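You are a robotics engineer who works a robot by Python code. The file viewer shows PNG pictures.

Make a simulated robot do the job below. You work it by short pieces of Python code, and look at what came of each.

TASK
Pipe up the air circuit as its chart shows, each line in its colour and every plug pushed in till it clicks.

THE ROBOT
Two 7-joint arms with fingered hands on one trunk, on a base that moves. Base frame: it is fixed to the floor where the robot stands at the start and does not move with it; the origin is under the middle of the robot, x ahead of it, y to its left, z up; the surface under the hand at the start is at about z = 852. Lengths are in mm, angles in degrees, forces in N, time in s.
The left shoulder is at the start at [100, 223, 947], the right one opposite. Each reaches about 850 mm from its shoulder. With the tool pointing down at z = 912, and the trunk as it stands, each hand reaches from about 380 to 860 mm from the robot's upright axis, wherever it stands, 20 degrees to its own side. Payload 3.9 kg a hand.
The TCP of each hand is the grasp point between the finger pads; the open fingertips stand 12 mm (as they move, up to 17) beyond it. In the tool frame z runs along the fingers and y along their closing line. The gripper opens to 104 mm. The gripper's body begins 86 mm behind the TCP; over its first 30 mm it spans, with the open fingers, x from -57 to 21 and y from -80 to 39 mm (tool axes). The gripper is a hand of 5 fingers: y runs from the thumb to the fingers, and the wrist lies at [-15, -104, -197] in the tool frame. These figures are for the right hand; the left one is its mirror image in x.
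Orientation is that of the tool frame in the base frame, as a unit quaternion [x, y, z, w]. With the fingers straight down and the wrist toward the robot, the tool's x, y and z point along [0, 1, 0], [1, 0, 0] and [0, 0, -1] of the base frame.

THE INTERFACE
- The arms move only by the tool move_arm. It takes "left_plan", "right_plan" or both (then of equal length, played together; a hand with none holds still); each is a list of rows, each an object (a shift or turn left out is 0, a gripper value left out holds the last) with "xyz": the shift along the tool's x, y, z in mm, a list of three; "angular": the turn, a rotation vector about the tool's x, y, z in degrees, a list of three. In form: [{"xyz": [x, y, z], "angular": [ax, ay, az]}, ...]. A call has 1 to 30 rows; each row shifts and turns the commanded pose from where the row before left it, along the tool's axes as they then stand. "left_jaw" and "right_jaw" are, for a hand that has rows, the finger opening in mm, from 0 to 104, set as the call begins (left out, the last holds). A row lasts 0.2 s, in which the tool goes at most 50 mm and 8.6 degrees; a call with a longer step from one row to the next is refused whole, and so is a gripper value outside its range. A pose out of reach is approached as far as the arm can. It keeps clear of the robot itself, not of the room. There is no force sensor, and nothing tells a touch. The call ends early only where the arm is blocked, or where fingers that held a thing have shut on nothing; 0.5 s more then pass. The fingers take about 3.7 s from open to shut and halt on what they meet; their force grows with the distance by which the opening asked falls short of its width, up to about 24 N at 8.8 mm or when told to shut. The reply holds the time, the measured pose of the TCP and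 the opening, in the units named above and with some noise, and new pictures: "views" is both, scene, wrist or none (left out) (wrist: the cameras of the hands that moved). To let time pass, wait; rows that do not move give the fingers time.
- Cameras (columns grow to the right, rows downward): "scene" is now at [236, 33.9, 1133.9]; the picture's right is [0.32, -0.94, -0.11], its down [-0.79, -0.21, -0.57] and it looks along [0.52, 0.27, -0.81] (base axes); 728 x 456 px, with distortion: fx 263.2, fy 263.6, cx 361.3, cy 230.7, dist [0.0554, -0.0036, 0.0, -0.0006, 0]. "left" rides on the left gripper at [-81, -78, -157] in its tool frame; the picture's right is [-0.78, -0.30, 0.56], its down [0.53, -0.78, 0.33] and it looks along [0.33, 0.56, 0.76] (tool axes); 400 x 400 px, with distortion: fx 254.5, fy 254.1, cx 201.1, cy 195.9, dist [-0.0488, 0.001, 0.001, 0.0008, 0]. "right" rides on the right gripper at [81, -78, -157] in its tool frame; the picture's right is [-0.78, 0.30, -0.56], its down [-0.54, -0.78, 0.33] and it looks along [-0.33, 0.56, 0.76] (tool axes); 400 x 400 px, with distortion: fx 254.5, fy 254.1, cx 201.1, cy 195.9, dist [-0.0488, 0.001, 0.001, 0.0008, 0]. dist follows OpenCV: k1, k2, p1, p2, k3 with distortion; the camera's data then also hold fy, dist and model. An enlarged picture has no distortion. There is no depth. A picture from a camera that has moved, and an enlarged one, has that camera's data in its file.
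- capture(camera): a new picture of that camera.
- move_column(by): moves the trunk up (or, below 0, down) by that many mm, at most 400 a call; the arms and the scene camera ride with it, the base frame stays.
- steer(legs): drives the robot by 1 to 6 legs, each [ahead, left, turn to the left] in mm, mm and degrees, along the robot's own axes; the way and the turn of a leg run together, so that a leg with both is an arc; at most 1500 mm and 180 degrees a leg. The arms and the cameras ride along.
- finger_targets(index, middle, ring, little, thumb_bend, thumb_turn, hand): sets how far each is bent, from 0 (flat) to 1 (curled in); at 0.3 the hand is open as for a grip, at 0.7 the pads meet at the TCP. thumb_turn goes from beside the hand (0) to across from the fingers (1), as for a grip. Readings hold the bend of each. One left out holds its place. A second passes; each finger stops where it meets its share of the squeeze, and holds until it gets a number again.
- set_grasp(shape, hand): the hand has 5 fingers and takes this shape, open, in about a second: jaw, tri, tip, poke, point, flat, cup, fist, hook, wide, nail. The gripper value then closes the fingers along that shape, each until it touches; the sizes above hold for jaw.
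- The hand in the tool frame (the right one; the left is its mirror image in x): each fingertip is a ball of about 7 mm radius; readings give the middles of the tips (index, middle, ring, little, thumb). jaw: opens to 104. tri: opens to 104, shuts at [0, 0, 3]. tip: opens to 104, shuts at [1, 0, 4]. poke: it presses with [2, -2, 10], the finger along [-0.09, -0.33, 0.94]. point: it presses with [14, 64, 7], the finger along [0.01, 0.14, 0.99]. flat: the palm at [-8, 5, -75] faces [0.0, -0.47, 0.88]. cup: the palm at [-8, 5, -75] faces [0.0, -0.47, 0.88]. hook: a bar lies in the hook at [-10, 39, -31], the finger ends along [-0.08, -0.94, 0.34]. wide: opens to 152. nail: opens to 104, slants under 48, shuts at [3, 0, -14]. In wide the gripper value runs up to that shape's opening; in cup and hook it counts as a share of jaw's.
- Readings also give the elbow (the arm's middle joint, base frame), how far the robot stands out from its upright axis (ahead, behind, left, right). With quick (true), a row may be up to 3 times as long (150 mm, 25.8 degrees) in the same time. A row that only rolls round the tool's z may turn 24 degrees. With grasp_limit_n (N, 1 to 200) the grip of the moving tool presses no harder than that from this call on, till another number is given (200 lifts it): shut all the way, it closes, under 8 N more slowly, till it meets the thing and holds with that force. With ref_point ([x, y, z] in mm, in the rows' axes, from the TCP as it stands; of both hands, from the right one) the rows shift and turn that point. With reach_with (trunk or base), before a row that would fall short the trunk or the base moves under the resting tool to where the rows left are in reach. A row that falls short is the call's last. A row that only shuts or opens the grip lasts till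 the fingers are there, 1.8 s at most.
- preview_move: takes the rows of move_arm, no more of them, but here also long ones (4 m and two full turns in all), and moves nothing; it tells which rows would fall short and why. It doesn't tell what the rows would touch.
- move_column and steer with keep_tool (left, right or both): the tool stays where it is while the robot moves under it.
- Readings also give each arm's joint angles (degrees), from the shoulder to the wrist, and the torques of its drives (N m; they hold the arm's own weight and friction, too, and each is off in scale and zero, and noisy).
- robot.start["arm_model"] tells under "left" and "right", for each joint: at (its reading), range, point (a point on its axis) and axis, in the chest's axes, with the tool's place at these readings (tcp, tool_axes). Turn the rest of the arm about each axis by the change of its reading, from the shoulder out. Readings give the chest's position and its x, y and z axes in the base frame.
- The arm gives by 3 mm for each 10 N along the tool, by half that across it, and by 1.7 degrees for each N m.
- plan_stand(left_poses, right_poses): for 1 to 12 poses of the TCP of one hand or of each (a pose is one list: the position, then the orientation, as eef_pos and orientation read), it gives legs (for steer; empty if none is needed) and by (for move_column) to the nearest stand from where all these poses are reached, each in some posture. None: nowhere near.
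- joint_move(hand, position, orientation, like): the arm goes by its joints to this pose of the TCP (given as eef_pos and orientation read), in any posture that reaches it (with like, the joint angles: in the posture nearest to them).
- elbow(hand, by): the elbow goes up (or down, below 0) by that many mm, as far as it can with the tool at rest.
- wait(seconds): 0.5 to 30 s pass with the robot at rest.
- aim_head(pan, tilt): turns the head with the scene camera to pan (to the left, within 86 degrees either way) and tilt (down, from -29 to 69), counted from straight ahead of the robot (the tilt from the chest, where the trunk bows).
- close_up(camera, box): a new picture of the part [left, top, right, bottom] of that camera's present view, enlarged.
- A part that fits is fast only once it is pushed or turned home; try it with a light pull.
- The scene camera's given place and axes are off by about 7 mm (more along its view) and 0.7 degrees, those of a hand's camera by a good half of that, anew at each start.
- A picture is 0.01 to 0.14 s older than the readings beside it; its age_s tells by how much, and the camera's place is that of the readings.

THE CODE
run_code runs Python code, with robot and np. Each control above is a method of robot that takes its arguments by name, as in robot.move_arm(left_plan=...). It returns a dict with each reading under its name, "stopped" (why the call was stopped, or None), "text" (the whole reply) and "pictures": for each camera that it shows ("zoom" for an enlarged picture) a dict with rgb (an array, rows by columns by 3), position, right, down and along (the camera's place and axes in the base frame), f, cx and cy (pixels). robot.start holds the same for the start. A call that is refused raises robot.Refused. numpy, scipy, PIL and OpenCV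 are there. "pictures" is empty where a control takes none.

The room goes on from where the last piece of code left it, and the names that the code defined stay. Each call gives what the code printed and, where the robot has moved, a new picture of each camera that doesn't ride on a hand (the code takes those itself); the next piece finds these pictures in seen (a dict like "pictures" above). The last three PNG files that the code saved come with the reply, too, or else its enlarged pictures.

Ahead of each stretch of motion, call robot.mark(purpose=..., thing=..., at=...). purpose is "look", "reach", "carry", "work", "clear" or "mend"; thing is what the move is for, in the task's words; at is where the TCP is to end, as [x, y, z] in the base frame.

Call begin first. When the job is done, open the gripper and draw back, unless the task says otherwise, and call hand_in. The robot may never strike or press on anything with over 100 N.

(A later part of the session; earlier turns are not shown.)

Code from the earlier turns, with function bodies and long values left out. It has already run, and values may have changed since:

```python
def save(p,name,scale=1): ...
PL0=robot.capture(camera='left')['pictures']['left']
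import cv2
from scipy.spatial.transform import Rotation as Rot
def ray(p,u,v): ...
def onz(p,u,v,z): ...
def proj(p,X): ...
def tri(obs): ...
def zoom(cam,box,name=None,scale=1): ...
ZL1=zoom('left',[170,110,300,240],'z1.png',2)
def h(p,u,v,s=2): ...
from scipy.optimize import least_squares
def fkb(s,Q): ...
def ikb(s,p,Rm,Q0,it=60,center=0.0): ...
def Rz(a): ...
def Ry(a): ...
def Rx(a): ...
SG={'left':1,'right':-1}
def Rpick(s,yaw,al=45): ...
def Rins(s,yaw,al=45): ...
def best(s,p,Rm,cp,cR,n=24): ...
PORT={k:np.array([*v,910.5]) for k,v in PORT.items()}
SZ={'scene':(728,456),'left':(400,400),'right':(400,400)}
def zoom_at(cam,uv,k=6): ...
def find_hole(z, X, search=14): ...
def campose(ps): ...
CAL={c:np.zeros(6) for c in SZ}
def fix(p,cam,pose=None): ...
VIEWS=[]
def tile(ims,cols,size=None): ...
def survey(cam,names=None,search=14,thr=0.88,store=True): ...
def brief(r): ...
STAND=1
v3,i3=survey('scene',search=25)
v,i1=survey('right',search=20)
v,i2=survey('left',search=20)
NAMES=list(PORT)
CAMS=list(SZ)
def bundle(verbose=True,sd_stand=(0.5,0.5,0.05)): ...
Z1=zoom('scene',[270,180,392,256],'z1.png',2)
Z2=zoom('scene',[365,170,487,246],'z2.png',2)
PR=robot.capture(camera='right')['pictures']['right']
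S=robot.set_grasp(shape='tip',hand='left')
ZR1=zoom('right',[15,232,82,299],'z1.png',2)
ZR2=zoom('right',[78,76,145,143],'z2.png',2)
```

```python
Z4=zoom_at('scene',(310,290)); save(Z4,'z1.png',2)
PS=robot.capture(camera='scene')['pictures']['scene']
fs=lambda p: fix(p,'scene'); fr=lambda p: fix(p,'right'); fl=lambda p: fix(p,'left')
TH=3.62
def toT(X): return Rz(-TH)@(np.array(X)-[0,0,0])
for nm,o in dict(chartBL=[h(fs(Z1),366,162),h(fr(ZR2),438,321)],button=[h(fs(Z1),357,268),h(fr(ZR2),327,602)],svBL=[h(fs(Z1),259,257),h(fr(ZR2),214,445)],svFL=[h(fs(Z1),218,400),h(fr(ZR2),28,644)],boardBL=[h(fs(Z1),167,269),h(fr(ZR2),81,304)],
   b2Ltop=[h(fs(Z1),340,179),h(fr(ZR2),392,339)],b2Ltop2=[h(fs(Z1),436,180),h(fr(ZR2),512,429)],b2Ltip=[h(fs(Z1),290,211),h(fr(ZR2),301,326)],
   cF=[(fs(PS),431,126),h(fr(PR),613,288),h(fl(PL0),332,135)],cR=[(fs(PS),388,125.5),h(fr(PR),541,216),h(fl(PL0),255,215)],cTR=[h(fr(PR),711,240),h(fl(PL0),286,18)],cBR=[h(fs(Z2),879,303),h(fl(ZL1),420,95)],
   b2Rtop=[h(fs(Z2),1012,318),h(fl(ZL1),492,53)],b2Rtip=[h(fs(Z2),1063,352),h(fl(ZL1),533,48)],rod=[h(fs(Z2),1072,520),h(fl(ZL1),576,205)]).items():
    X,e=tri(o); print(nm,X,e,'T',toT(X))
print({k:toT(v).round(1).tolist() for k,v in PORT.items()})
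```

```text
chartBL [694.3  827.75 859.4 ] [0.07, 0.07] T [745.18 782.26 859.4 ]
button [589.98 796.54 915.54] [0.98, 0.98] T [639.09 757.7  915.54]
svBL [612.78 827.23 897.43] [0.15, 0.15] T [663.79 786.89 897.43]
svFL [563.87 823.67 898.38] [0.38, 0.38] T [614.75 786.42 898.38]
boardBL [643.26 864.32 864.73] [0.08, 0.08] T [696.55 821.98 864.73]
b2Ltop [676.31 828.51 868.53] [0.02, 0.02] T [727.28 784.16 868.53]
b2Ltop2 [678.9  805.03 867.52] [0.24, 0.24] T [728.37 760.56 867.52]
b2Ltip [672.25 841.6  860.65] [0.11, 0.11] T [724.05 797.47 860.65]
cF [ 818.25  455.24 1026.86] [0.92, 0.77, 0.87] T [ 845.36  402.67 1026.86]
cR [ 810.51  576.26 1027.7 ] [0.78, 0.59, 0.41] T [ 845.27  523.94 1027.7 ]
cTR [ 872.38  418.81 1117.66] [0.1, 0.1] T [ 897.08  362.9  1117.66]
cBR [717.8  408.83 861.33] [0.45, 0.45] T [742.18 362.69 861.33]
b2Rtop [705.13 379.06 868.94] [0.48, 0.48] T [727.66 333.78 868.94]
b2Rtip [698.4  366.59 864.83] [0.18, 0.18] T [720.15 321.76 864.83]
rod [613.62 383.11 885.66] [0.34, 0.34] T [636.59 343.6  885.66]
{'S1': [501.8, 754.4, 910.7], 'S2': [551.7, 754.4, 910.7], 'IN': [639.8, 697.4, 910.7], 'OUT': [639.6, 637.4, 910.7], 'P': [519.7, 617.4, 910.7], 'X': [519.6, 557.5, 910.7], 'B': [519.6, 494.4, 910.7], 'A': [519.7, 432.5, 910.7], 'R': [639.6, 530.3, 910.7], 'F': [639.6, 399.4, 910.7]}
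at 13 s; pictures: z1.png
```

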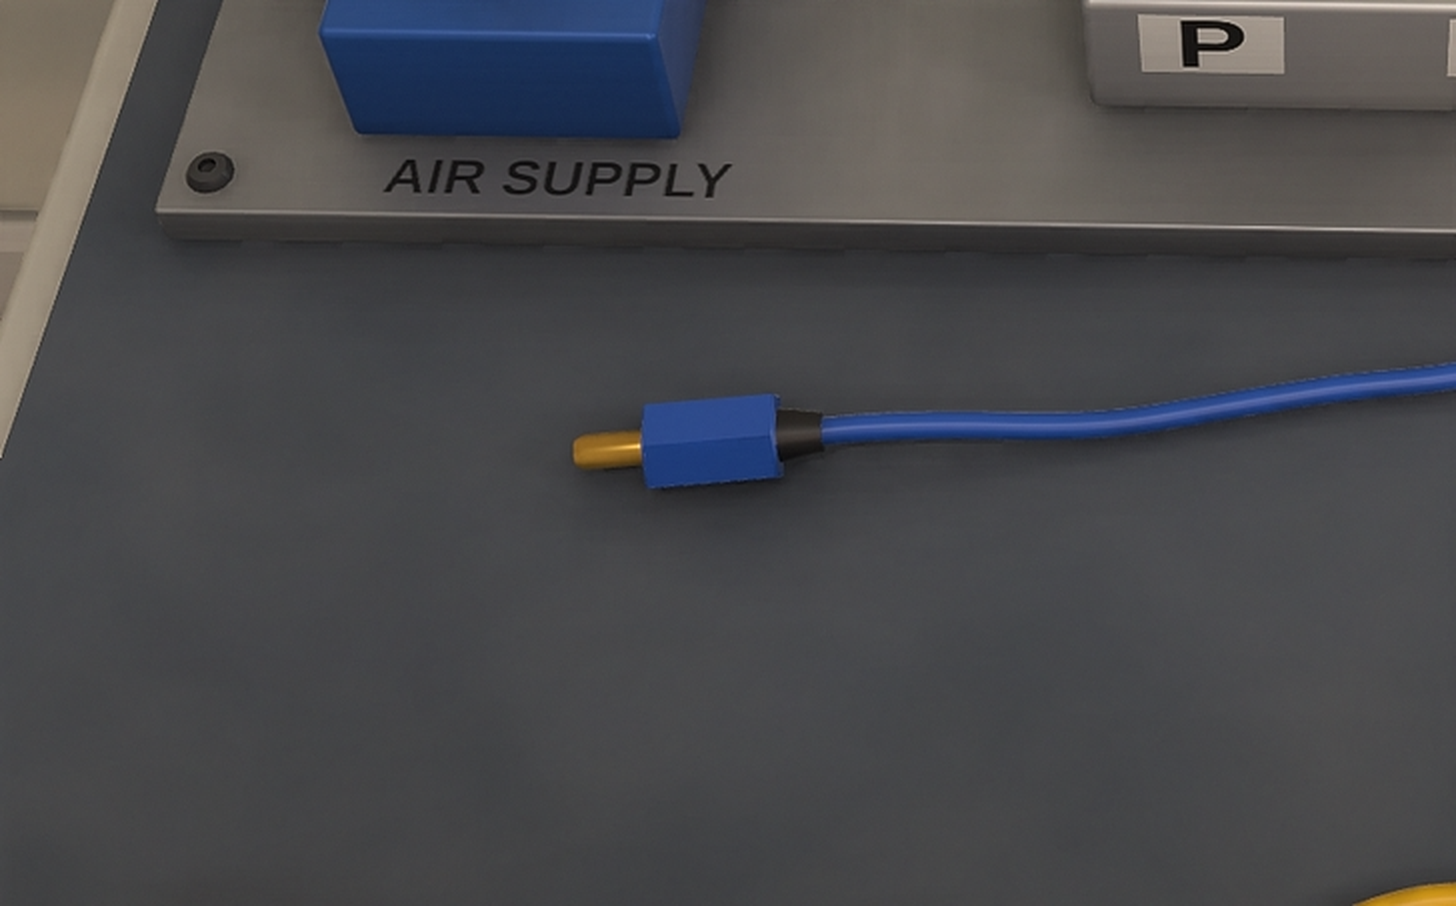

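```python
from scipy.ndimage import map_coordinates
DIM=np.array([8.8,12.0,14.0,3.0])  # circumradius, half length, stem length, stem radius
def plug_edges(c,Rm,o,dim=None):
    Rv,hl,sl,sr=DIM if dim is None else dim
    ol=Rm.T@(o-c); P=[];Tn=[];kind=[]
    V=np.array([[Rv*np.cos(a),Rv*np.sin(a),0] for a in np.radians(np.arange(0,420,60))])
    for i in range(6):
        for t in np.linspace(-.85,.85,9): P.append(V[i]+[0,0,t*hl]);Tn.append([0,0,1]);kind.append(0)
        for zz in (-hl,hl):
            for t in np.linspace(.15,.85,4): P.append(V[i]*(1-t)+V[i+1]*t+[0,0,zz]);Tn.append((V[i+1]-V[i])/Rv);kind.append(0)
    e=np.array([ol[0],ol[1],0]); e/=np.linalg.norm(e); n=np.array([-e[1],e[0],0])
    for sg in (-1,1):
        for t in np.linspace(.08,.8,8): P.append(sg*n*sr+[0,0,hl+t*sl]);Tn.append([0,0,1]);kind.append(1)
    sg=-1 if ol[2]>hl+sl else 1
    for a in np.radians(np.linspace(-40,40,5)):
        P.append((sg*e*np.cos(a)+n*np.sin(a))*(sr-1)+[0,0,hl+sl]);Tn.append(-sg*e*np.sin(a)+n*np.cos(a));kind.append(2)
    P=np.array(P);Tn=np.array(Tn,float)
    N=np.array([[np.cos(a),np.sin(a),0] for a in np.radians(np.arange(30,390,60))])
    D=ol-P; D/=np.linalg.norm(D,axis=1)[:,None]
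    Q=P[:,None]+D[:,None]*np.r_[np.linspace(.3,4,8),np.linspace(5,60,45)][None,:,None]
    rr=np.linalg.norm(Q[...,:2],axis=2)
    ins=((Q@N.T).max(2)<Rv*.866-.02)&(np.abs(Q[...,2])<hl-.02)
    ins|=(rr<sr-.3)&(Q[...,2]>hl)&(Q[...,2]<hl+sl-1.5); ins|=(rr<4.2)&(Q[...,2]<-hl)&(Q[...,2]>-hl-30)
    return P@Rm.T+c,Tn@Rm.T,~ins.any(1),np.array(kind)
def prep(z):
    if 'g' not in z:
        im=np.sqrt(z['rgb'].astype(np.float32))*16; im=cv2.GaussianBlur(im,(0,0),1.0)
        z['g']=(cv2.Sobel(im,cv2.CV_32F,1,0)/8,cv2.Sobel(im,cv2.CV_32F,0,1)/8)
        hsv=cv2.cvtColor(cv2.GaussianBlur(z['rgb'],(0,0),1),cv2.COLOR_RGB2HSV)
        m=((hsv[...,0]>28)&(hsv[...,0]<48)&(hsv[...,1]>110)&(hsv[...,2]>30)).astype(np.uint8)
        z['green']=cv2.dilate(cv2.morphologyEx(m,cv2.MORPH_OPEN,np.ones((5,5))),np.ones((7,7)))
    return z
def edge_search(z,c,Rm,mm,dim=None,occ=None):
    P,Tn,vis,kind=plug_edges(c,Rm,z['position'],dim)
    uv=proj(z,P); t=proj(z,P+Tn*.1)-uv; t/=np.linalg.norm(t,axis=1)[:,None]+1e-12; n=np.c_[-t[:,1],t[:,0]]
    H,W=z['rgb'].shape[:2]; ppm=z['f']/((c-z['position'])@z['along'])
    vis&=(uv[:,0]>3)&(uv[:,0]<W-4)&(uv[:,1]>3)&(uv[:,1]<H-4)
    vis&=map_coordinates(z['green'],[uv[:,1],uv[:,0]],order=0)==0
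    if occ is not None:
        D=z['position']-P; D/=np.linalg.norm(D,axis=1)[:,None]
        for *cc,rr in occ:
            w=np.array(cc)-P; tt=(w*D).sum(1); vis&=~((tt>0)&(np.linalg.norm(w-tt[:,None]*D,axis=1)<rr))
    s=np.linspace(-mm*ppm,mm*ppm,61); Q=uv[:,None]+n[:,None]*s[None,:,None]; G=0
    for ch in range(3):
        G=G+(map_coordinates(z['g'][0][...,ch],[Q[...,1],Q[...,0]],order=1)*n[:,:1]+map_coordinates(z['g'][1][...,ch],[Q[...,1],Q[...,0]],order=1)*n[:,1:])**2
    G=np.sqrt(G); pk=np.zeros_like(G); pk[:,1:-1]=(G[:,1:-1]>=G[:,:-2])&(G[:,1:-1]>=G[:,2:])
    sc=pk*np.sqrt(G)*(G>2)*np.exp(-(s/(mm*ppm))**2*.7); j=sc.argmax(1); g=G[np.arange(len(j)),j]*(sc.max(1)>0)
    return dict(tg=uv+n*s[j][:,None],n=n,w=vis*np.minimum(g/10,1),ppm=ppm,vis=vis,g0=np.minimum(G[:,30]/10,1),uv=uv)
def fit_plug(zs,c,Rm,sp=4,sr=12,sched=(4,3,2,1.2,.8,.6),fitdim=False,occ=None,prior=None):
    zs=[prep(z) for z in zs]; c0,R0_=(np.array(c,float),Rm.copy()) if prior is None else prior
    x=np.r_[np.array(c)-c0,np.degrees(Rot.from_matrix(R0_.T@Rm).as_rotvec()),np.zeros(4+2*len(zs))]
    un=lambda x:(c0+x[:3],R0_@Rot.from_rotvec(np.radians(x[3:6])).as_matrix(),DIM+x[6:10])
    sd=np.r_[np.ones(3)*sp,np.ones(3)*sr,np.ones(4)*(1 if fitdim else 1e-3),np.ones(2*len(zs))*.4]
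    for mm in sched:
        c,Rm,dim=un(x); E=[edge_search(z,c,Rm,mm,dim,occ) for z in zs]
        def f(x):
            c,Rm,dim=un(x)
            return np.concatenate([((proj(z,plug_edges(c,Rm,z['position'],dim)[0]+z['right']*x[10+2*i]+z['down']*x[11+2*i])-e['tg'])*e['n']).sum(1)/e['ppm'] for i,(z,e) in enumerate(zip(zs,E))])
        r0=f(x); J=np.stack([(f(x+np.eye(len(x))[i]*.01)-r0)/.01 if sd[i]>.01 else 0*r0 for i in range(len(x))],1)
        w0=np.concatenate([e['w'] for e in E]); dx=np.zeros(len(x))
        for k in range(8):
            r=r0+J@dx; w=w0/(1+(r/max(mm*(.6 if k<2 else .25),.18))**2)/.3**2
            dx=-np.linalg.solve(J.T@(J*w[:,None])+np.diag(1/sd**2),J.T@(w*r0)+x/sd**2)
        x=x+dx
    c,Rm,dim=un(x); E=[edge_search(z,c+z['right']*x[10+2*i]+z['down']*x[11+2*i],Rm,.6,dim,occ) for i,z in enumerate(zs)]
    return dict(c=c,R=Rm,dim=dim,a=Rm[:,2],tip=c+Rm[:,2]*(dim[1]+dim[2]),off=x[10:],score=[round(float(e['g0'][e['vis']].mean()),2) if e['vis'].any() else 0 for e in E],E=E,zs=zs)
def show_fit(F,size=400,mm=40,extra=()):
    ims=[]
    for z,e in zip(F['zs'],F['E']):
        cc=proj(z,F['c']+F['a']*6)[0]; k=size/(2*mm*e['ppm']); M=np.array([[k,0,size/2-k*cc[0]],[0,k,size/2-k*cc[1]]])
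        im=cv2.warpAffine(z['rgb'],M,(size,size),flags=cv2.INTER_CUBIC)
        for p in e['uv'][e['vis']]: cv2.circle(im,tuple(np.round((M@[*p,1])*8).astype(int).tolist()),8,(255,255,255),-1,cv2.LINE_AA,3)
        for X in extra: cv2.drawMarker(im,tuple(np.round(M@[*proj(z,X)[0],1]).astype(int).tolist()),(255,0,255),cv2.MARKER_CROSS,8)
        ims.append(im)
    return ims
def Rlying(ang):  # tip heading in base, flat side up
    a=np.array([np.cos(np.radians(ang)),np.sin(np.radians(ang)),0]); y=np.array([0,0,1.]); return np.stack([np.cross(y,a),y,a],1)
F=fit_plug([fs(Z4),fr(ZR1)],onz(*h(fs(Z4),712,441),860.5),Rlying(98),fitdim=True,sched=(4,3,2,1.5,1,.8,.6,.6))
F2=fit_plug([fs(Z1),fr(ZR2)],onz(*h(fr(ZR2),428,418),860.5),Rlying(92),fitdim=True,sched=(3,2,1.5,1,.8,.6,.6))
for f in (F,F2): print(f['c'],f['a'],f['R'][:,0],f['dim'],f['off'],f['score'])
save(tile(show_fit(F)+show_fit(F2),4),'t.png')
```

```text
[369.63 731.86 860.82] [-0.18  0.98  0.  ] [-0.98 -0.18 -0.  ] [ 8.68 12.02 13.2   3.08] [ 0.16 -0.08 -0.16 -0.01] [0.96, 0.98]
[674.43 816.87 860.54] [-0.11  0.99  0.01] [-0.99 -0.11 -0.05] [ 8.13 12.04 12.9   3.14] [ 0.16 -0.11 -0.19  0.01] [0.74, 0.9]
at 13 s; pictures: t.png
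```

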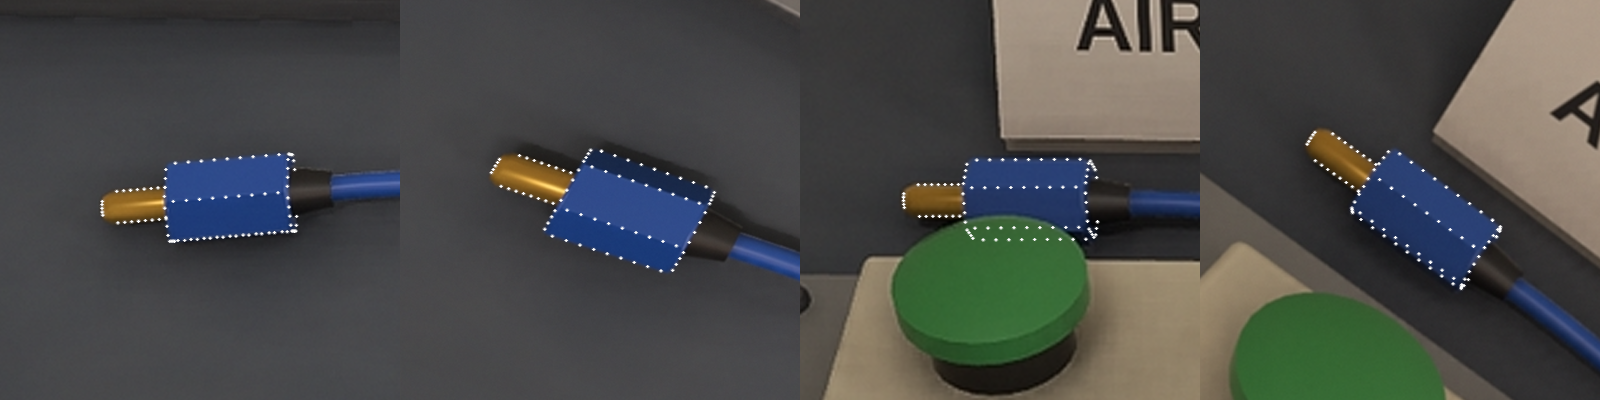

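```python
DIM=np.array([8.66,12.0,13.0,3.0]); ZP=860.6
def look(cam,X,span=80):
    p=fix(robot.capture(camera=cam)['pictures'][cam],cam); d=np.array(X)-p['position']; W,H=SZ[cam]
    if d@p['along']<0.45*np.linalg.norm(d): return None
    uv=proj(p,X)[0]
    if not(5<uv[0]<W-5 and 5<uv[1]<H-5): return None
    k=np.clip(H/(span*p['f']/(d@p['along'])),1,6)
    return fix(zoom_at(cam,uv,k),cam)
PLUG={};ims=[]
for nm,(u,v,ang) in dict(b2L=(304.5,197,95),b2R=(447,199,-85),b1L=(310,289,100),b1R=(497,274,-80),y1L=(261,335,97),y1R=(482,327,-83),rL=(447,346,93),rR=(699,358,-86),y2L=(545,331,94)).items():
    X=onz(fs(PS),u,v,ZP); z=look('scene',X); F=fit_plug([z],X,Rlying(ang),sp=np.array([4,4,.1]),sr=np.array([.5,8,1]))
    PLUG[nm]=F; ims+=show_fit(F,300); print(nm,F['c'],'T',toT(F['c']),'head',np.degrees(np.arctan2(F['a'][1],F['a'][0])).round(1),F['score'])
save(tile(ims,5),'t.png')
def seg(a,b,ra,rb,n=5): return [[*(np.array(a)*(1-t)+np.array(b)*t),ra*(1-t)+rb*t] for t in np.linspace(0,1,n)]
def hand_spheres(s,w=17):
    y=w/2+7; parts=dict(index=seg((0,y,3.5),(2,y+6,-14),7,8.5,3)+seg((2,y+6,-14),(5,y*.6+20,-38),8.5,9,3)+seg((5,y*.6+20,-38),(11,12,-80),9,12),
     thumb=seg((0,-y,3),(0,-y-8,-20),7.5,9,3)+seg((0,-y-8,-20),(2,-y*.5-28,-55),9,12,4)+seg((2,-y*.5-28,-55),(5,-42,-105),13,18),
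     mid=seg((-8,15,-82),(-11,32,-36),11,9)+seg((-11,32,-36),(-10,8,-26),9,8.5,3),
     ring=seg((-27,12,-82),(-28,28,-40),11,9)+seg((-28,28,-40),(-27,6,-32),9,8.5,3),
     little=seg((-46,6,-86),(-46,20,-50),12,9)+seg((-46,20,-50),(-41,3,-42),9,8,3)+seg((-46,6,-86),(-35,-45,-125),12,18),
     wrist=seg((-15,-62,-137),(-15,-104,-197),36,42,3)+seg((-15,-104,-197),(-15,-135,-241),42,42,2),
     cam=seg((85,-85,-167),(85,-85,-167),22,22,1)+seg((70,-84,-165),(15,-80,-160),10,10,4))
    A=np.array(sum(parts.values(),[]),float); A[:,0]*=-SG[s]
    return A,sum([[k]*len(v) for k,v in parts.items()],[])
BOX=dict(table=(270,-900,800,1000,850,853),board=(456,322,850,696.5,822,864.5),start=(615,607,860,664,787,898.5),main=(494,402,860,546,648,898.5),supply=(482,716,860,572,784,898.5),cyl=(620,380,860,660,549,898.5),rod=(630,335,876,650,380,895),button=(623,742,898,655,774,918),pipe=(505,784,860,530,820,895),filter=(405,-30,850,545,110,990))
DONE=[]
def clearance(s,p,Rm,w=17,skip=(),top=4):
    A,nm=hand_spheres(s,w); C=(A[:,:3]@Rm.T+p)@Rz(-TH).T; B=dict(BOX); out={}
    for k,v in PORT.items():
        t=toT(v); B[k]=(t[0]-9,t[1]-9,890,t[0]+9,t[1]+9,950 if k in DONE else 910.7)
    def add(k,d):
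        for n_,dd in zip(nm,d): out[(n_,k)]=min(out.get((n_,k),1e9),dd)
    def bd(C,b):
        q=np.maximum(np.array(b[:3])-C,C-np.array(b[3:])); return np.linalg.norm(np.maximum(q,0),axis=1)+np.minimum(q.max(1),0)-A[:,3]
    for k,b in B.items():
        if k not in skip: add(k,bd(C,b))
    add('chart',bd((C-[744,0,859.5])@Ry(30.8),(0,362.7,0,30,782.5,300)))
    return [(a+'/'+b,round(float(d),1)) for (a,b),d in sorted(out.items(),key=lambda kv:kv[1])[:top]]
PIN=np.array([0,0,3.3])
def pick_pose(s,F,al,lean=0,dz=0.5,back=0):
    yaw=np.degrees(np.arctan2(F['a'][1],F['a'][0]))-90*SG[s]; Rm=Rz(yaw)@Ry(-lean)@Rpick(s,0,al)
    return F['c']+[0,0,dz]-back*F['a']-Rm@PIN,Rm
for al in (35,40):
  for lean in (0,6):
    for s,n in (('left','b2L'),('right','b2R')): print(al,lean,n,clearance(s,*pick_pose(s,PLUG[n],al,lean),w=21,top=7))
for s,k,yaw in (('left','S2',0),('left','S2',20),('right','IN',0),('right','IN',-25),('right','IN',-45)):
    Rm=Rins(s,TH+yaw,40); print(k,yaw,clearance(s,PORT[k]+[0,0,12]-Rm@PIN,Rm,skip=[k]))
```

```text
b2L [678.39 811.14 860.6 ] T [728.25 766.69 860.6 ] head 109.6 [0.53]
b2R [701.93 390.34 860.6 ] T [725.18 345.24 860.6 ] head -85.5 [0.96]
b1L [369.79 731.79 860.6 ] T [415.26 706.98 860.6 ] head 100.3 [0.96]
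b1R [445.55 311.62 860.6 ] T [464.34 282.87 860.6 ] head -79.2 [0.9]
y1L [264.51 799.31 860.6 ] T [314.45 781.02 860.6 ] head 96.9 [0.98]
y1R [314.67 375.24 860.6 ] T [337.73 354.62 860.6 ] head -83.4 [0.91]
rL [271.48 447.69 860.6 ] T [299.21 429.66 860.6 ] head 93.6 [0.91]
rR [297.95  15.64 860.6 ] T [298.34  -3.21 860.6 ] head -86.0 [0.54]
y2L [317.16 258.65 860.6 ] T [332.86 238.11 860.6 ] head 93.3 [0.91]
35 0 b2L [('index/chart', -10.6), ('mid/chart', -4.6), ('thumb/table', 0.8), ('index/table', 0.9), ('thumb/board', 6.1), ('ring/chart', 8.2), ('thumb/chart', 25.1)]
35 0 b2R [('index/chart', -3.4), ('thumb/table', 0.8), ('index/table', 0.9), ('mid/chart', 1.0), ('thumb/board', 1.2), ('ring/chart', 15.6), ('thumb/cyl', 16.4)]
35 6 b2L [('index/chart', -7.2), ('thumb/table', -1.0), ('mid/chart', 0.5), ('index/table', 2.8), ('thumb/board', 4.5), ('ring/chart', 14.1), ('thumb/start', 21.5)]
35 6 b2R [('thumb/table', -1.0), ('thumb/board', -0.9), ('index/chart', -0.2), ('index/table', 2.8), ('mid/chart', 6.0), ('thumb/cyl', 10.8), ('cam/R', 11.4)]
40 0 b2L [('index/chart', -12.5), ('mid/chart', -6.0), ('thumb/table', 0.8), ('index/table', 0.9), ('thumb/board', 6.1), ('ring/chart', 6.9), ('thumb/chart', 25.1)]
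40 0 b2R [('index/chart', -4.3), ('mid/chart', -0.3), ('thumb/board', 0.8), ('thumb/table', 0.8), ('index/table', 0.9), ('cam/R', 4.4), ('ring/chart', 13.0)]
40 6 b2L [('index/chart', -8.3), ('mid/chart', -1.1), ('thumb/table', -1.0), ('index/table', 2.8), ('thumb/board', 4.6), ('ring/chart', 12.8), ('thumb/start', 22.6)]
40 6 b2R [('cam/R', -4.8), ('index/chart', -1.4), ('thumb/board', -1.2), ('thumb/table', -1.0), ('index/table', 2.8), ('mid/chart', 4.8), ('cam/cyl', 7.1)]
S2 0 [('thumb/supply', 16.9), ('index/supply', 17.1), ('thumb/S1', 20.7), ('ring/supply', 21.6)]
S2 20 [('thumb/supply', 16.9), ('index/supply', 17.1), ('little/pipe', 17.7), ('thumb/S1', 19.4)]
IN 0 [('little/OUT', 1.7), ('ring/OUT', 7.0), ('little/start', 13.9), ('thumb/start', 16.9)]
IN -25 [('little/OUT', 2.7), ('ring/OUT', 7.4), ('little/start', 13.9), ('thumb/start', 16.9)]
IN -45 [('ring/OUT', 10.7), ('little/start', 16.6), ('thumb/start', 16.9), ('index/start', 17.1)]
at 13 s; pictures: t.png
```

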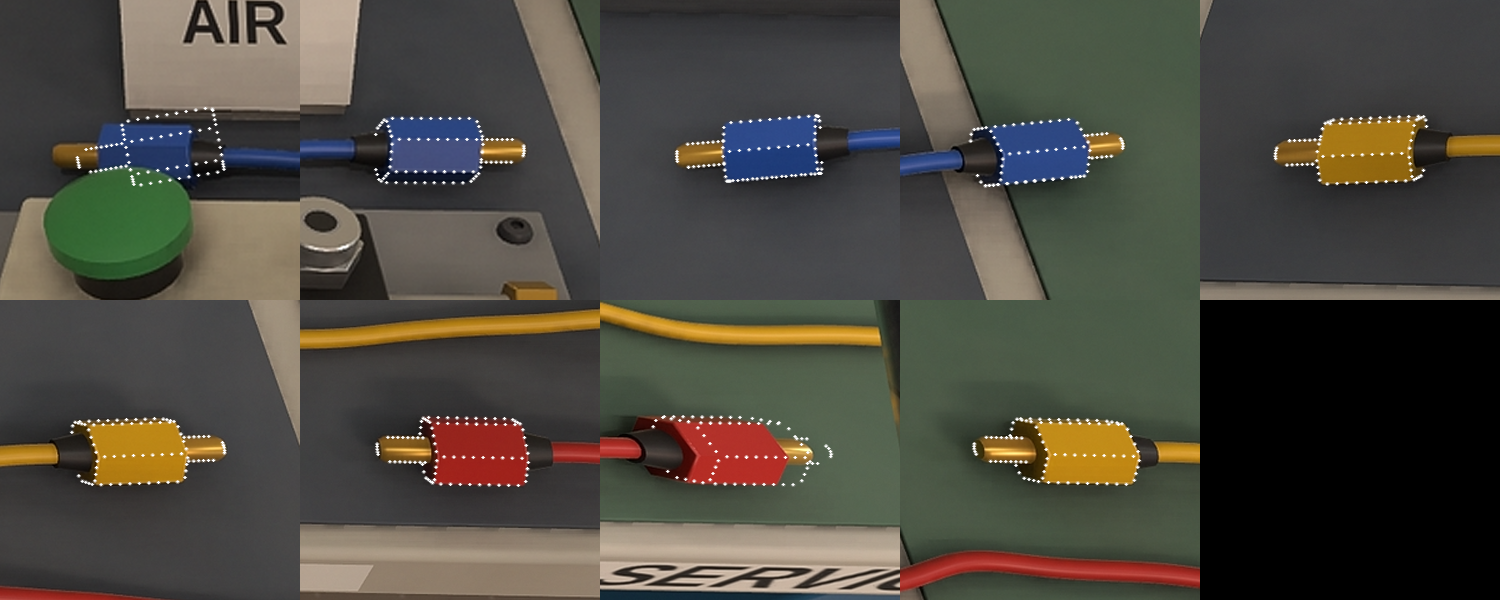

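```python
from scipy.spatial.transform import Slerp, RotationSpline
from scipy.interpolate import PchipInterpolator
PLUG['b2L']=fit_plug([fs(Z1),fr(ZR2)],F2['c'],Rlying(96),sr=np.array([.5,8,1]),sched=(1.2,.8,.6)); print(toT(PLUG['b2L']['c']),PLUG['b2L']['a'],PLUG['b2L']['score'])
def meas(s,r=None):
    r=r or S; return np.array(r[s+'_eef_pos'],float),Rot.from_quat(r[s+'_orientation']).as_matrix()
CMD={s:meas(s) for s in SG}
def ang(Ra,Rb): return np.degrees(np.linalg.norm(Rot.from_matrix(Ra.T@Rb).as_rotvec()))
def curve(start,wps,v=35,w=6.5):
    W=[start]+list(wps); d=[max(np.linalg.norm(b[0]-a[0])/v,ang(a[1],b[1])/w,1e-3) for a,b in zip(W,W[1:])]
    u=np.r_[0,np.cumsum(d)]; P=PchipInterpolator(u,np.array([x[0] for x in W])); Sl=Slerp(u,Rot.from_matrix([x[1] for x in W]))
    uu=np.linspace(0,u[-1],400); pp=P(uu); rr=Sl(uu)
    ds=np.maximum(np.linalg.norm(np.diff(pp,axis=0),axis=1)/v,np.degrees((rr[:-1].inv()*rr[1:]).magnitude())/w)+1e-9; sl=np.r_[0,np.cumsum(ds)]
    def at(t):
        x=np.clip(np.interp(t*sl[-1],sl,uu),0,u[-1]); return P(x),Sl(x).as_matrix()
    return at,sl[-1]
def make(plans,v=35,w=6.5,n=None):
    C={s:curve(CMD[s],wp,v,w) for s,wp in plans.items()}; L=max(c[1] for c in C.values())
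    n=n or int(min(30,np.ceil(L+(1.6 if L>2.5 else 0))))
    wt=np.minimum(1,np.minimum(np.arange(n)+1,n-np.arange(n))/2.5); t=np.cumsum(wt)/wt.sum()
    return {s:[c[0](x) for x in t] for s,c in C.items()}
def rows_of(start,poses):
    out=[];p,Rm=start
    for q,Rq in poses:
        out.append(dict(xyz=(Rm.T@(q-p)).round(4).tolist(),angular=np.degrees(Rot.from_matrix(Rm.T@Rq).as_rotvec()).round(4).tolist())); p,Rm=q,Rq
    return out
def pv(v=35,w=6.5,wd=20,skip=(),**plans):
    M=make(plans,v,w); r=robot.preview_move(**{s+'_plan':rows_of(CMD[s],M[s]) for s in M}); print(len(list(M.values())[0]),'rows:',r['text'][:600])
    for s in M:
        o={}
        for i,(p,Rm) in enumerate(M[s]):
            for k,d in clearance(s,p,Rm,wd,skip):
                if d<o.get(k,(1e9,))[0]: o[k]=(d,i)
        print(' ',s,sorted(o.items(),key=lambda kv:kv[1])[:5])
    n=len(list(M.values())[0]); print('  hands apart',min(hands_gap(*[M[s][i] if s in M else CMD[s] for s in ('left','right')]) for i in range(n)))
def hands_gap(pl,pr):
    A,na=hand_spheres('left');B,nb=hand_spheres('right'); a=A[:,:3]@pl[1].T+pl[0]; b=B[:,:3]@pr[1].T+pr[0]
    D=np.linalg.norm(a[:,None]-b[None],axis=2)-A[:,3:]-B[:,3]; i,j=np.unravel_index(D.argmin(),D.shape); return round(float(D.min())),na[i],nb[j]
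def go(v=35,w=6.5,n=None,opts={},quiet=False,hold=0,**plans):
    global S
    M=make(plans,v,w,n)
    for s in M: M[s]+= [M[s][-1]]*hold
    S=robot.move_arm(**{s+'_plan':rows_of(CMD[s],M[s]) for s in M},**opts)
    for s in M:
        CMD[s]=M[s][-1]; p,Rm=meas(s); e=p-CMD[s][0]
        if not quiet or S['stopped']: print(s,'at',p,'err',e,'rot',np.degrees(Rot.from_matrix(Rm@CMD[s][1].T).as_rotvec()),'w',S[s+'_gripper_width'],'q',np.round(S[s+'_joint angles']).astype(int),'elb',np.round(S[s+'_elbow']).astype(int))
        if S['stopped']: CMD[s]=(p,Rm)
    if S['stopped']: print('STOPPED',S['stopped'])
    return not S['stopped']
def pl7(p): return [*map(float,p[0]),*map(float,Rot.from_matrix(p[1]).as_quat())]
def off(p,d): return p[0]+Rz(TH)@np.array(d,float),p[1]
GL=pick_pose('left',PLUG['b2L'],36,6); GR=pick_pose('right',PLUG['b2R'],38,3)
print(robot.plan_stand(left_poses=[pl7(GL)],right_poses=[pl7(GR)])['text'])
pv(left=[off(GL,(-40,0,130)),off(GL,(0,0,60)),GL],right=[off(GR,(-40,0,130)),off(GR,(0,0,60)),GR])
for nm,dx,cz,pit in (('now',-17.5,1171,2.4),('fwd50',32.5,1171,2.4),('low',20,1060,10),('low+30',50,1060,10)):
    cp=np.array([-26.9,587.9,cz])+Rz(4.6)@[dx,0,0]; cR=Rz(4.6)@Ry(pit); print(nm)
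    for n_,s,P in (('GL','left',GL),('GR','right',GR),('S2','left',(PORT['S2']+[0,0,12],Rins('left',TH+10,36))),('IN','right',(PORT['IN']+[0,0,12],Rins('right',TH-35,38))),('y1L','left',pick_pose('left',PLUG['y1L'],42)),('y1R','right',pick_pose('right',PLUG['y1R'],42)),('b1L','left',pick_pose('left',PLUG['b1L'],42))):
        print('  ',n_,best(s,*P,cp,cR))
```

```text
[723.18 772.38 861.28] [-0.07  1.    0.01] [0.7, 0.87]
legs: [[75.0, -75.0, 0.0]]
by: -100.0
19 rows: every row is in reach
left fingertips at the last pose, as now bent (base frame): [[730.0, 816.0, 870.0], [666.0, 792.0, 908.0], [659.0, 801.0, 923.0], [656.0, 808.0, 932.0], [613.0, 810.0, 858.0]]
right fingertips at the last pose, as now bent (base frame): [[760.0, 395.0, 867.0], [695.0, 413.0, 908.0], [691.0, 406.0, 925.0], [689.0, 400.0, 937.0], [642.0, 386.0, 861.0]]
  left [('index/chart', (-1.7, 18)), ('thumb/board', (-1.6, 18)), ('thumb/table', (-0.3, 18)), ('index/table', (3.4, 18)), ('thumb/start', (13.2, 17))]
  right [('index/chart', (-2.0, 18)), ('thumb/table', (-0.1, 18)), ('thumb/board', (0.3, 18)), ('index/table', (1.8, 18)), ('mid/chart', (9.2, 17))]
  hands apart (44, 'cam', 'cam')
now
   GL [(26, [80, 3, -98, 37, 33, -64, 45], [296, 832, 1099]), (24, [85, 1, -114, 36, -134, 61, -131], [300, 826, 1120])]
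   GR [(30, [87, 11, -115, 43, -134, 60, -134], [337, 347, 1128]), (36, [80, 13, -96, 43, 32, -65, 39], [331, 338, 1098])]
   S2 [(42, [70, 60, -87, 102, 57, -15, 87], [122, 1096, 1102]), (42, [50, 57, -61, 102, -116, 25, -109], [105, 1086, 1048])]
   IN [(11, [95, 2, -121, 78, -153, 53, -9], [339, 396, 1176]), (30, [66, 7, -78, 78, 8, -63, 135], [308, 368, 1028])]
   y1L [(11, [-7, -7, -35, 133, -64, -98, -9], [-57, 754, 848]), (4, [-12, -14, -31, 133, 113, 90, 168], [-76, 716, 860])]
   y1R [(6, [-11, -11, -21, 138, 126, 85, 159], [-50, 430, 854]), (6, [-7, 0, -26, 138, -51, -95, -13], [-22, 374, 843])]
   b1L [(16, [102, 1, -128, 106, 65, -99, 100], [301, 827, 1212]), (0, [22, -5, -44, 106, 131, 115, -171], [103, 778, 869])]
fwd50
   GL [(36, [81, 13, -99, 61, 29, -76, 54], [337, 893, 1104]), (26, [89, 10, -117, 61, -138, 70, -119], [346, 880, 1145])]
   GR [(26, [90, 20, -117, 65, -138, 69, -123], [382, 302, 1150]), (40, [80, 23, -95, 65, 28, -75, 47], [372, 287, 1099])]
   S2 [(31, [59, 66, -77, 113, 45, -19, 96], [132, 1114, 1090]), (31, [15, 30, -6, 113, -125, 60, -133], [94, 981, 896])]
   IN [(9, [98, 3, -123, 90, -155, 61, -2], [388, 394, 1192]), (28, [69, 11, -86, 90, 8, -71, 144], [364, 352, 1042])]
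   y1L [(5, [104, -3, -138, 139, 67, -103, 134], [350, 811, 1220]), (5, [104, -3, -138, 139, -113, 103, -46], [350, 808, 1222])]
   y1R [None, None]
   b1L [(15, [104, -3, -130, 114, 70, -100, 111], [350, 809, 1223]), None]
low
   GL [(35, [101, 14, -99, 63, 40, -80, 46], [330, 898, 1059]), (34, [108, 12, -113, 63, -129, 75, -128], [330, 888, 1093])]
   GR [(34, [109, 21, -113, 67, -130, 74, -134], [365, 292, 1094]), (37, [103, 23, -102, 67, 43, -78, 42], [366, 284, 1067])]
   S2 [(28, [108, 68, -104, 116, 65, -22, 94], [131, 1119, 1069]), (28, [103, 68, -99, 116, -114, 24, -88], [130, 1119, 1059])]
   IN [(22, [113, 8, -110, 92, -142, 63, -19], [370, 365, 1122]), (33, [88, 10, -79, 92, 22, -77, 136], [370, 354, 989])]
   y1L [None, None]
   y1R [None, None]
   b1L [(19, [132, 0, -124, 119, 84, -96, 101], [296, 820, 1220]), None]
low+30
   GL [(27, [97, 18, -92, 74, 34, -88, 47], [352, 924, 1039]), (33, [110, 15, -114, 73, -130, 79, -123], [353, 910, 1103])]
   GR [(33, [111, 25, -114, 77, -131, 77, -129], [388, 273, 1102]), (33, [105, 27, -104, 77, 43, -82, 46], [388, 264, 1073])]
   S2 [(22, [112, 71, -109, 122, 59, -23, 101], [140, 1128, 1073]), (22, [108, 72, -105, 122, -120, 24, -81], [140, 1129, 1067])]
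   IN [(22, [115, 9, -111, 99, -142, 67, -14], [397, 365, 1133]), (32, [85, 11, -77, 99, 19, -83, 136], [396, 354, 972])]
   y1L [None, None]
   y1R [None, None]
   b1L [(19, [134, -2, -123, 123, 87, -96, 106], [321, 810, 1228]), (19, [134, -2, -123, 123, -93, 96, -74], [321, 810, 1228])]
at 13 s; pictures: scene
```

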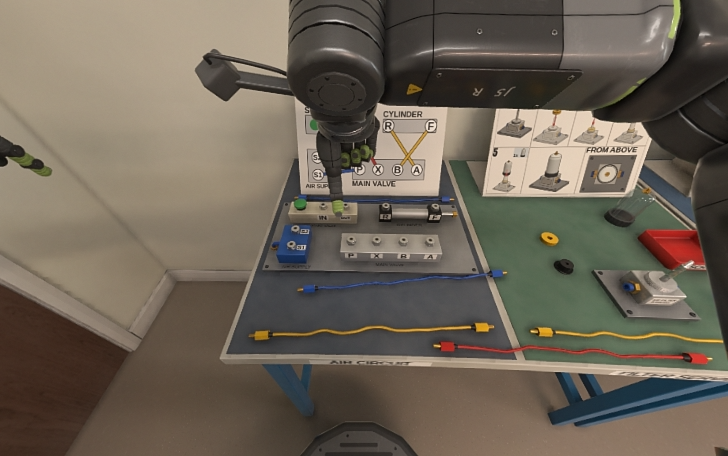

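```python
robot.mark(purpose='reach',thing='plugs of the rear blue line',at=GR[0].round().tolist())
go(left=[off(GL,(-50,0,130)),off(GL,(-3,0,60))],right=[off(GR,(-50,0,130)),off(GR,(-3,0,60))],opts=dict(left_jaw=24,right_jaw=24))
brief(S)
for s in SG: print(S[s+'_bend'],S[s+'_fingertips'])
ims=[]
for c in CAMS: ims+=survey(c,search=8)[1]
bundle()
save(tile(ims,10),'t.png')
HL=robot.capture(camera='left')['pictures']['left']; HR=robot.capture(camera='right')['pictures']['right']
save(np.hstack([HL['rgb'],HR['rgb']]),'h.png',2)
```

```text
left at [669.2 812.5 926.2] err [-0.62 -1.85  1.77] rot [-0.31 -0.19  0.22] w 25.6 q [ 78   7 -78  48  19 -76  36] elb [ 289  859 1100]
right at [699.4 389.8 926. ] err [ 0.75 -2.36  2.31] rot [ 0.14  0.12 -0.12] w 24.0 q [  93   15 -113   52 -132   66 -136] elb [ 336  323 1175]
t 17.1 stopped: None base [-26.9, 587.9, 4.6] chest [-43.0, 586.6, 1174.2] pitch 2.4
  left [669.2 812.5 926.2] w 25.6 q [ 78.   7. -78.  48.  19. -76.  36.] elb [ 289.  859. 1100.]
  right [699.4 389.8 926. ] w 24.0 q [  93.   15. -113.   52. -132.   66. -136.] elb [ 336.  323. 1175.]
[0.61, 0.93, 0.95, 0.96, 0.61, 1.0] [[-0.5, 19.0, 3.5], [8.8, -4.4, -47.1], [25.0, -7.7, -55.0], [36.8, -8.5, -60.6], [-0.1, -20.1, 3.7]]
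[0.6, 0.93, 0.95, 0.96, 0.61, 1.0] [[0.3, 18.7, 3.6], [-8.8, -3.9, -47.1], [-26.1, -6.9, -56.2], [-36.2, -7.4, -61.7], [-0.1, -19.8, 2.7]]
{'S1': [452.3, 784.9, 908.1], 'S2': [502.2, 788.1, 908.1], 'IN': [593.9, 736.9, 908.1], 'OUT': [597.6, 677.0, 908.1], 'P': [479.0, 649.2, 908.1], 'X': [482.9, 589.4, 908.1], 'B': [486.9, 526.5, 908.1], 'A': [491.0, 464.6, 908.1], 'R': [604.5, 570.1, 908.1], 'F': [613.0, 439.3, 908.1]} sd [0.83 0.71] 0.8922364783724012
scene [ 4.36 -2.21  4.21  0.31  0.05 -0.16] [0.92 1.04 0.61 0.05 0.06 0.05]
left [ 0.45  6.96  1.37 -0.23 -0.38  0.34] [1.27 1.15 0.83 0.11 0.13 0.09]
right [-1.36  1.89 -5.41  0.33 -0.06  0.07] [1.34 0.95 0.54 0.1  0.1  0.08]
stands [0.01 0.26 0.01 0.   0.   0.  ] cost 13.920295162219645 136
[('s', 10, 0.25), ('l', 6, 0.22), ('r', 8, 0.51), ('s', 2, 0.29), ('s', 10, 0.13), ('r', 8, 0.35), ('s', 10, 0.15), ('l', 1, 0.12), ('r', 1, 0.28)]
at 17 s; pictures: scene, t.png, h.png
```

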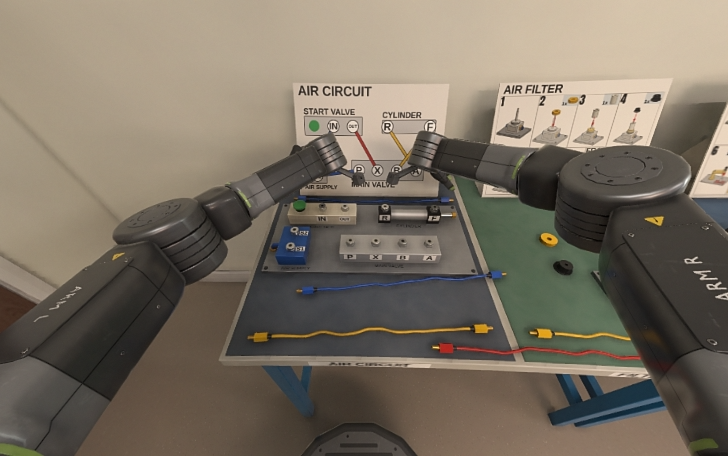

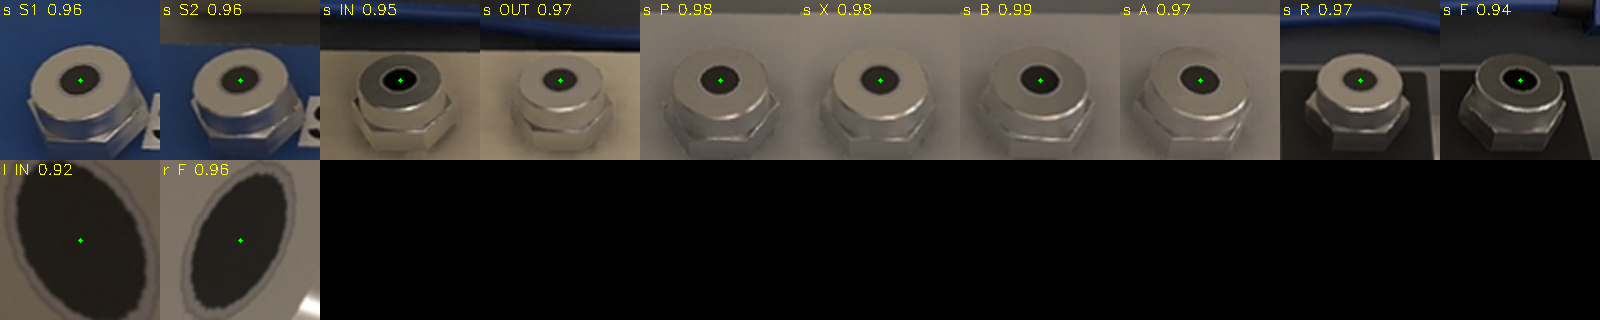

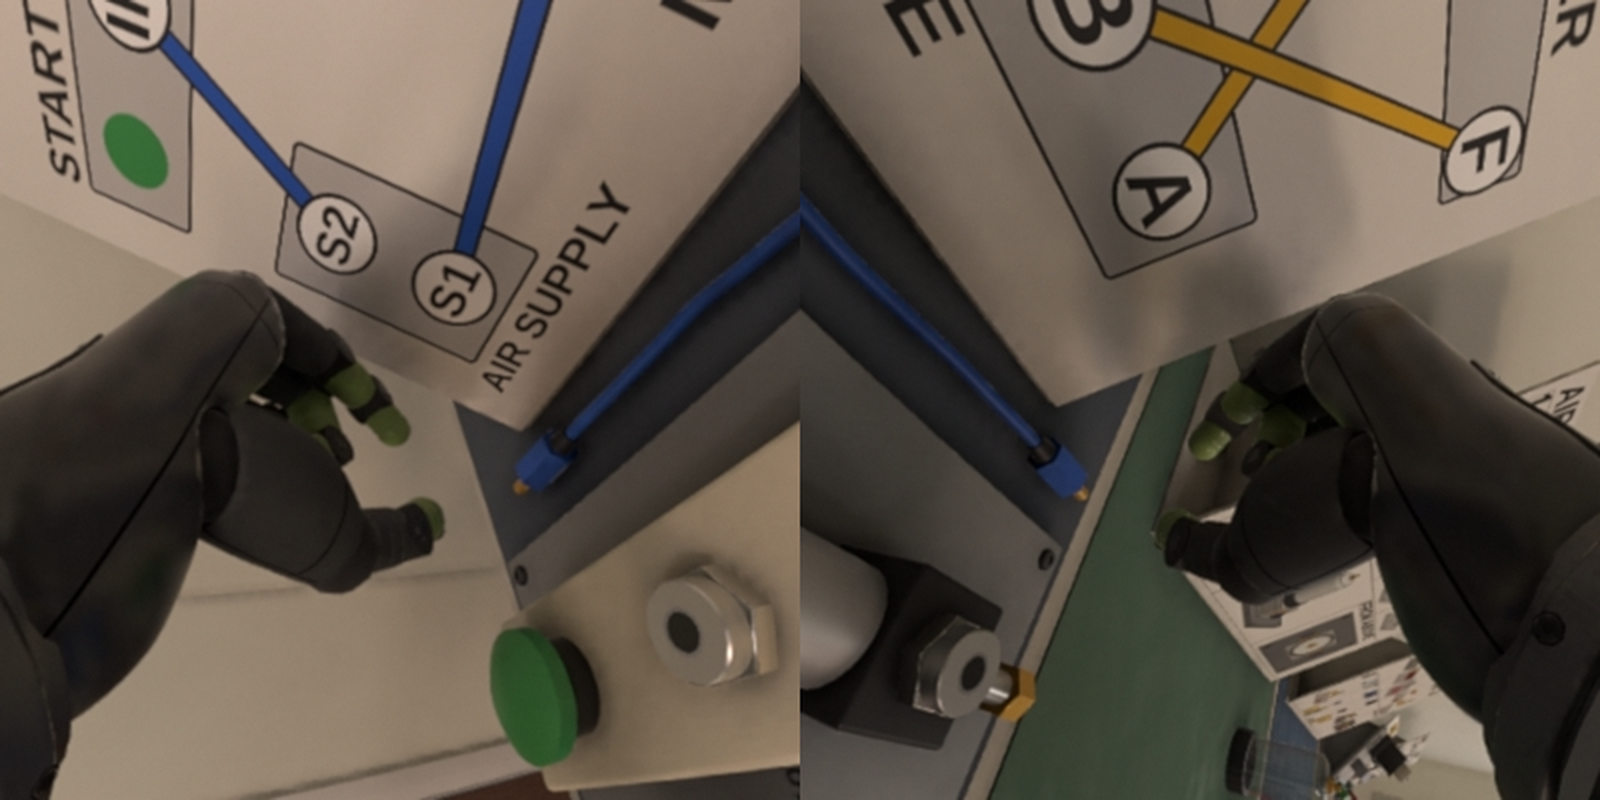

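```python
def tips(s):
    p,Rm=meas(s); return np.array(S[s+'_fingertips'])@Rm.T+p
def ball_pts(z,c,r,n=48):
    d=c-z['position']; d/=np.linalg.norm(d); e1=np.cross(d,z['down']); e1/=np.linalg.norm(e1); e2=np.cross(d,e1); th=np.linspace(0,2*np.pi,n,endpoint=False)
    return c+r*(np.outer(np.cos(th),e1)+np.outer(np.sin(th),e2))
def overlay(z,pts,k=2,col=(255,255,255)):
    im=cv2.resize(z['rgb'],None,fx=k,fy=k,interpolation=cv2.INTER_CUBIC)
    for p in proj(z,pts): cv2.circle(im,tuple(np.round(((p+.5)*k-.5)*8).astype(int).tolist()),8,col,-1,cv2.LINE_AA,3)
    return im
ims=[];ims2=[];ZT={}
ZP=860.6+PORT['A'][2]-910.7
for s,n in (('left','b2L'),('right','b2R')):
    z=look(s,meas(s)[0],100); ZT[s]=z; t=tips(s)
    ims.append(overlay(z,np.vstack([ball_pts(z,t[0],7.3),ball_pts(z,t[4],7.3)])))
    X=PLUG[n]['c'].copy(); X[2]=ZP
    zs=[look(s,X)]+([fs(Z1),fr(ZR2)] if s=='left' else [fs(Z2),fl(ZL1)])
    F=fit_plug(zs,X,PLUG[n]['R'],sr=np.array([.5,4,1]),sched=(2.5,1.5,1.2,.8,.6)); PLUG[n]=F
    print(n,F['c'],toT(F['c']),F['a'],F['off'],F['score']); ims2+=show_fit(F)
save(np.hstack(ims),'h.png'); save(tile(ims2,3),'t.png')
print('chartBL',toT(tri([h(fs(Z1),366,162),h(fr(ZR2),438,321),h(fl(HL),520,431)])[0]),'BR',toT(tri([h(fs(Z2),879,303),h(fl(ZL1),420,95),h(fr(HR),257,407)])[0]),'board',toT(tri([h(fs(Z1),167,269),h(fr(ZR2),81,304)])[0]))
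z=zoom('scene',[270,115,480,230],'z1.png',2)
```

```text
b2L [672.56 817.35 858.69] [722.83 773.25 858.69] [-0.08  1.    0.02] [-0.36 -0.16  0.32  0.21 -0.28  0.06] [0.74, 0.7, 0.87]
b2R [700.83 391.44 858.86] [724.15 346.41 858.86] [ 0.06 -1.    0.  ] [-0.21  0.05  0.12  0.05 -0.23 -0.12] [0.81, 0.98, 0.87]
chartBL [745.12 783.23 857.16] BR [744.18 363.08 857.15] board [696.57 823.05 861.26]
at 17 s; pictures: h.png, t.png, z1.png
```

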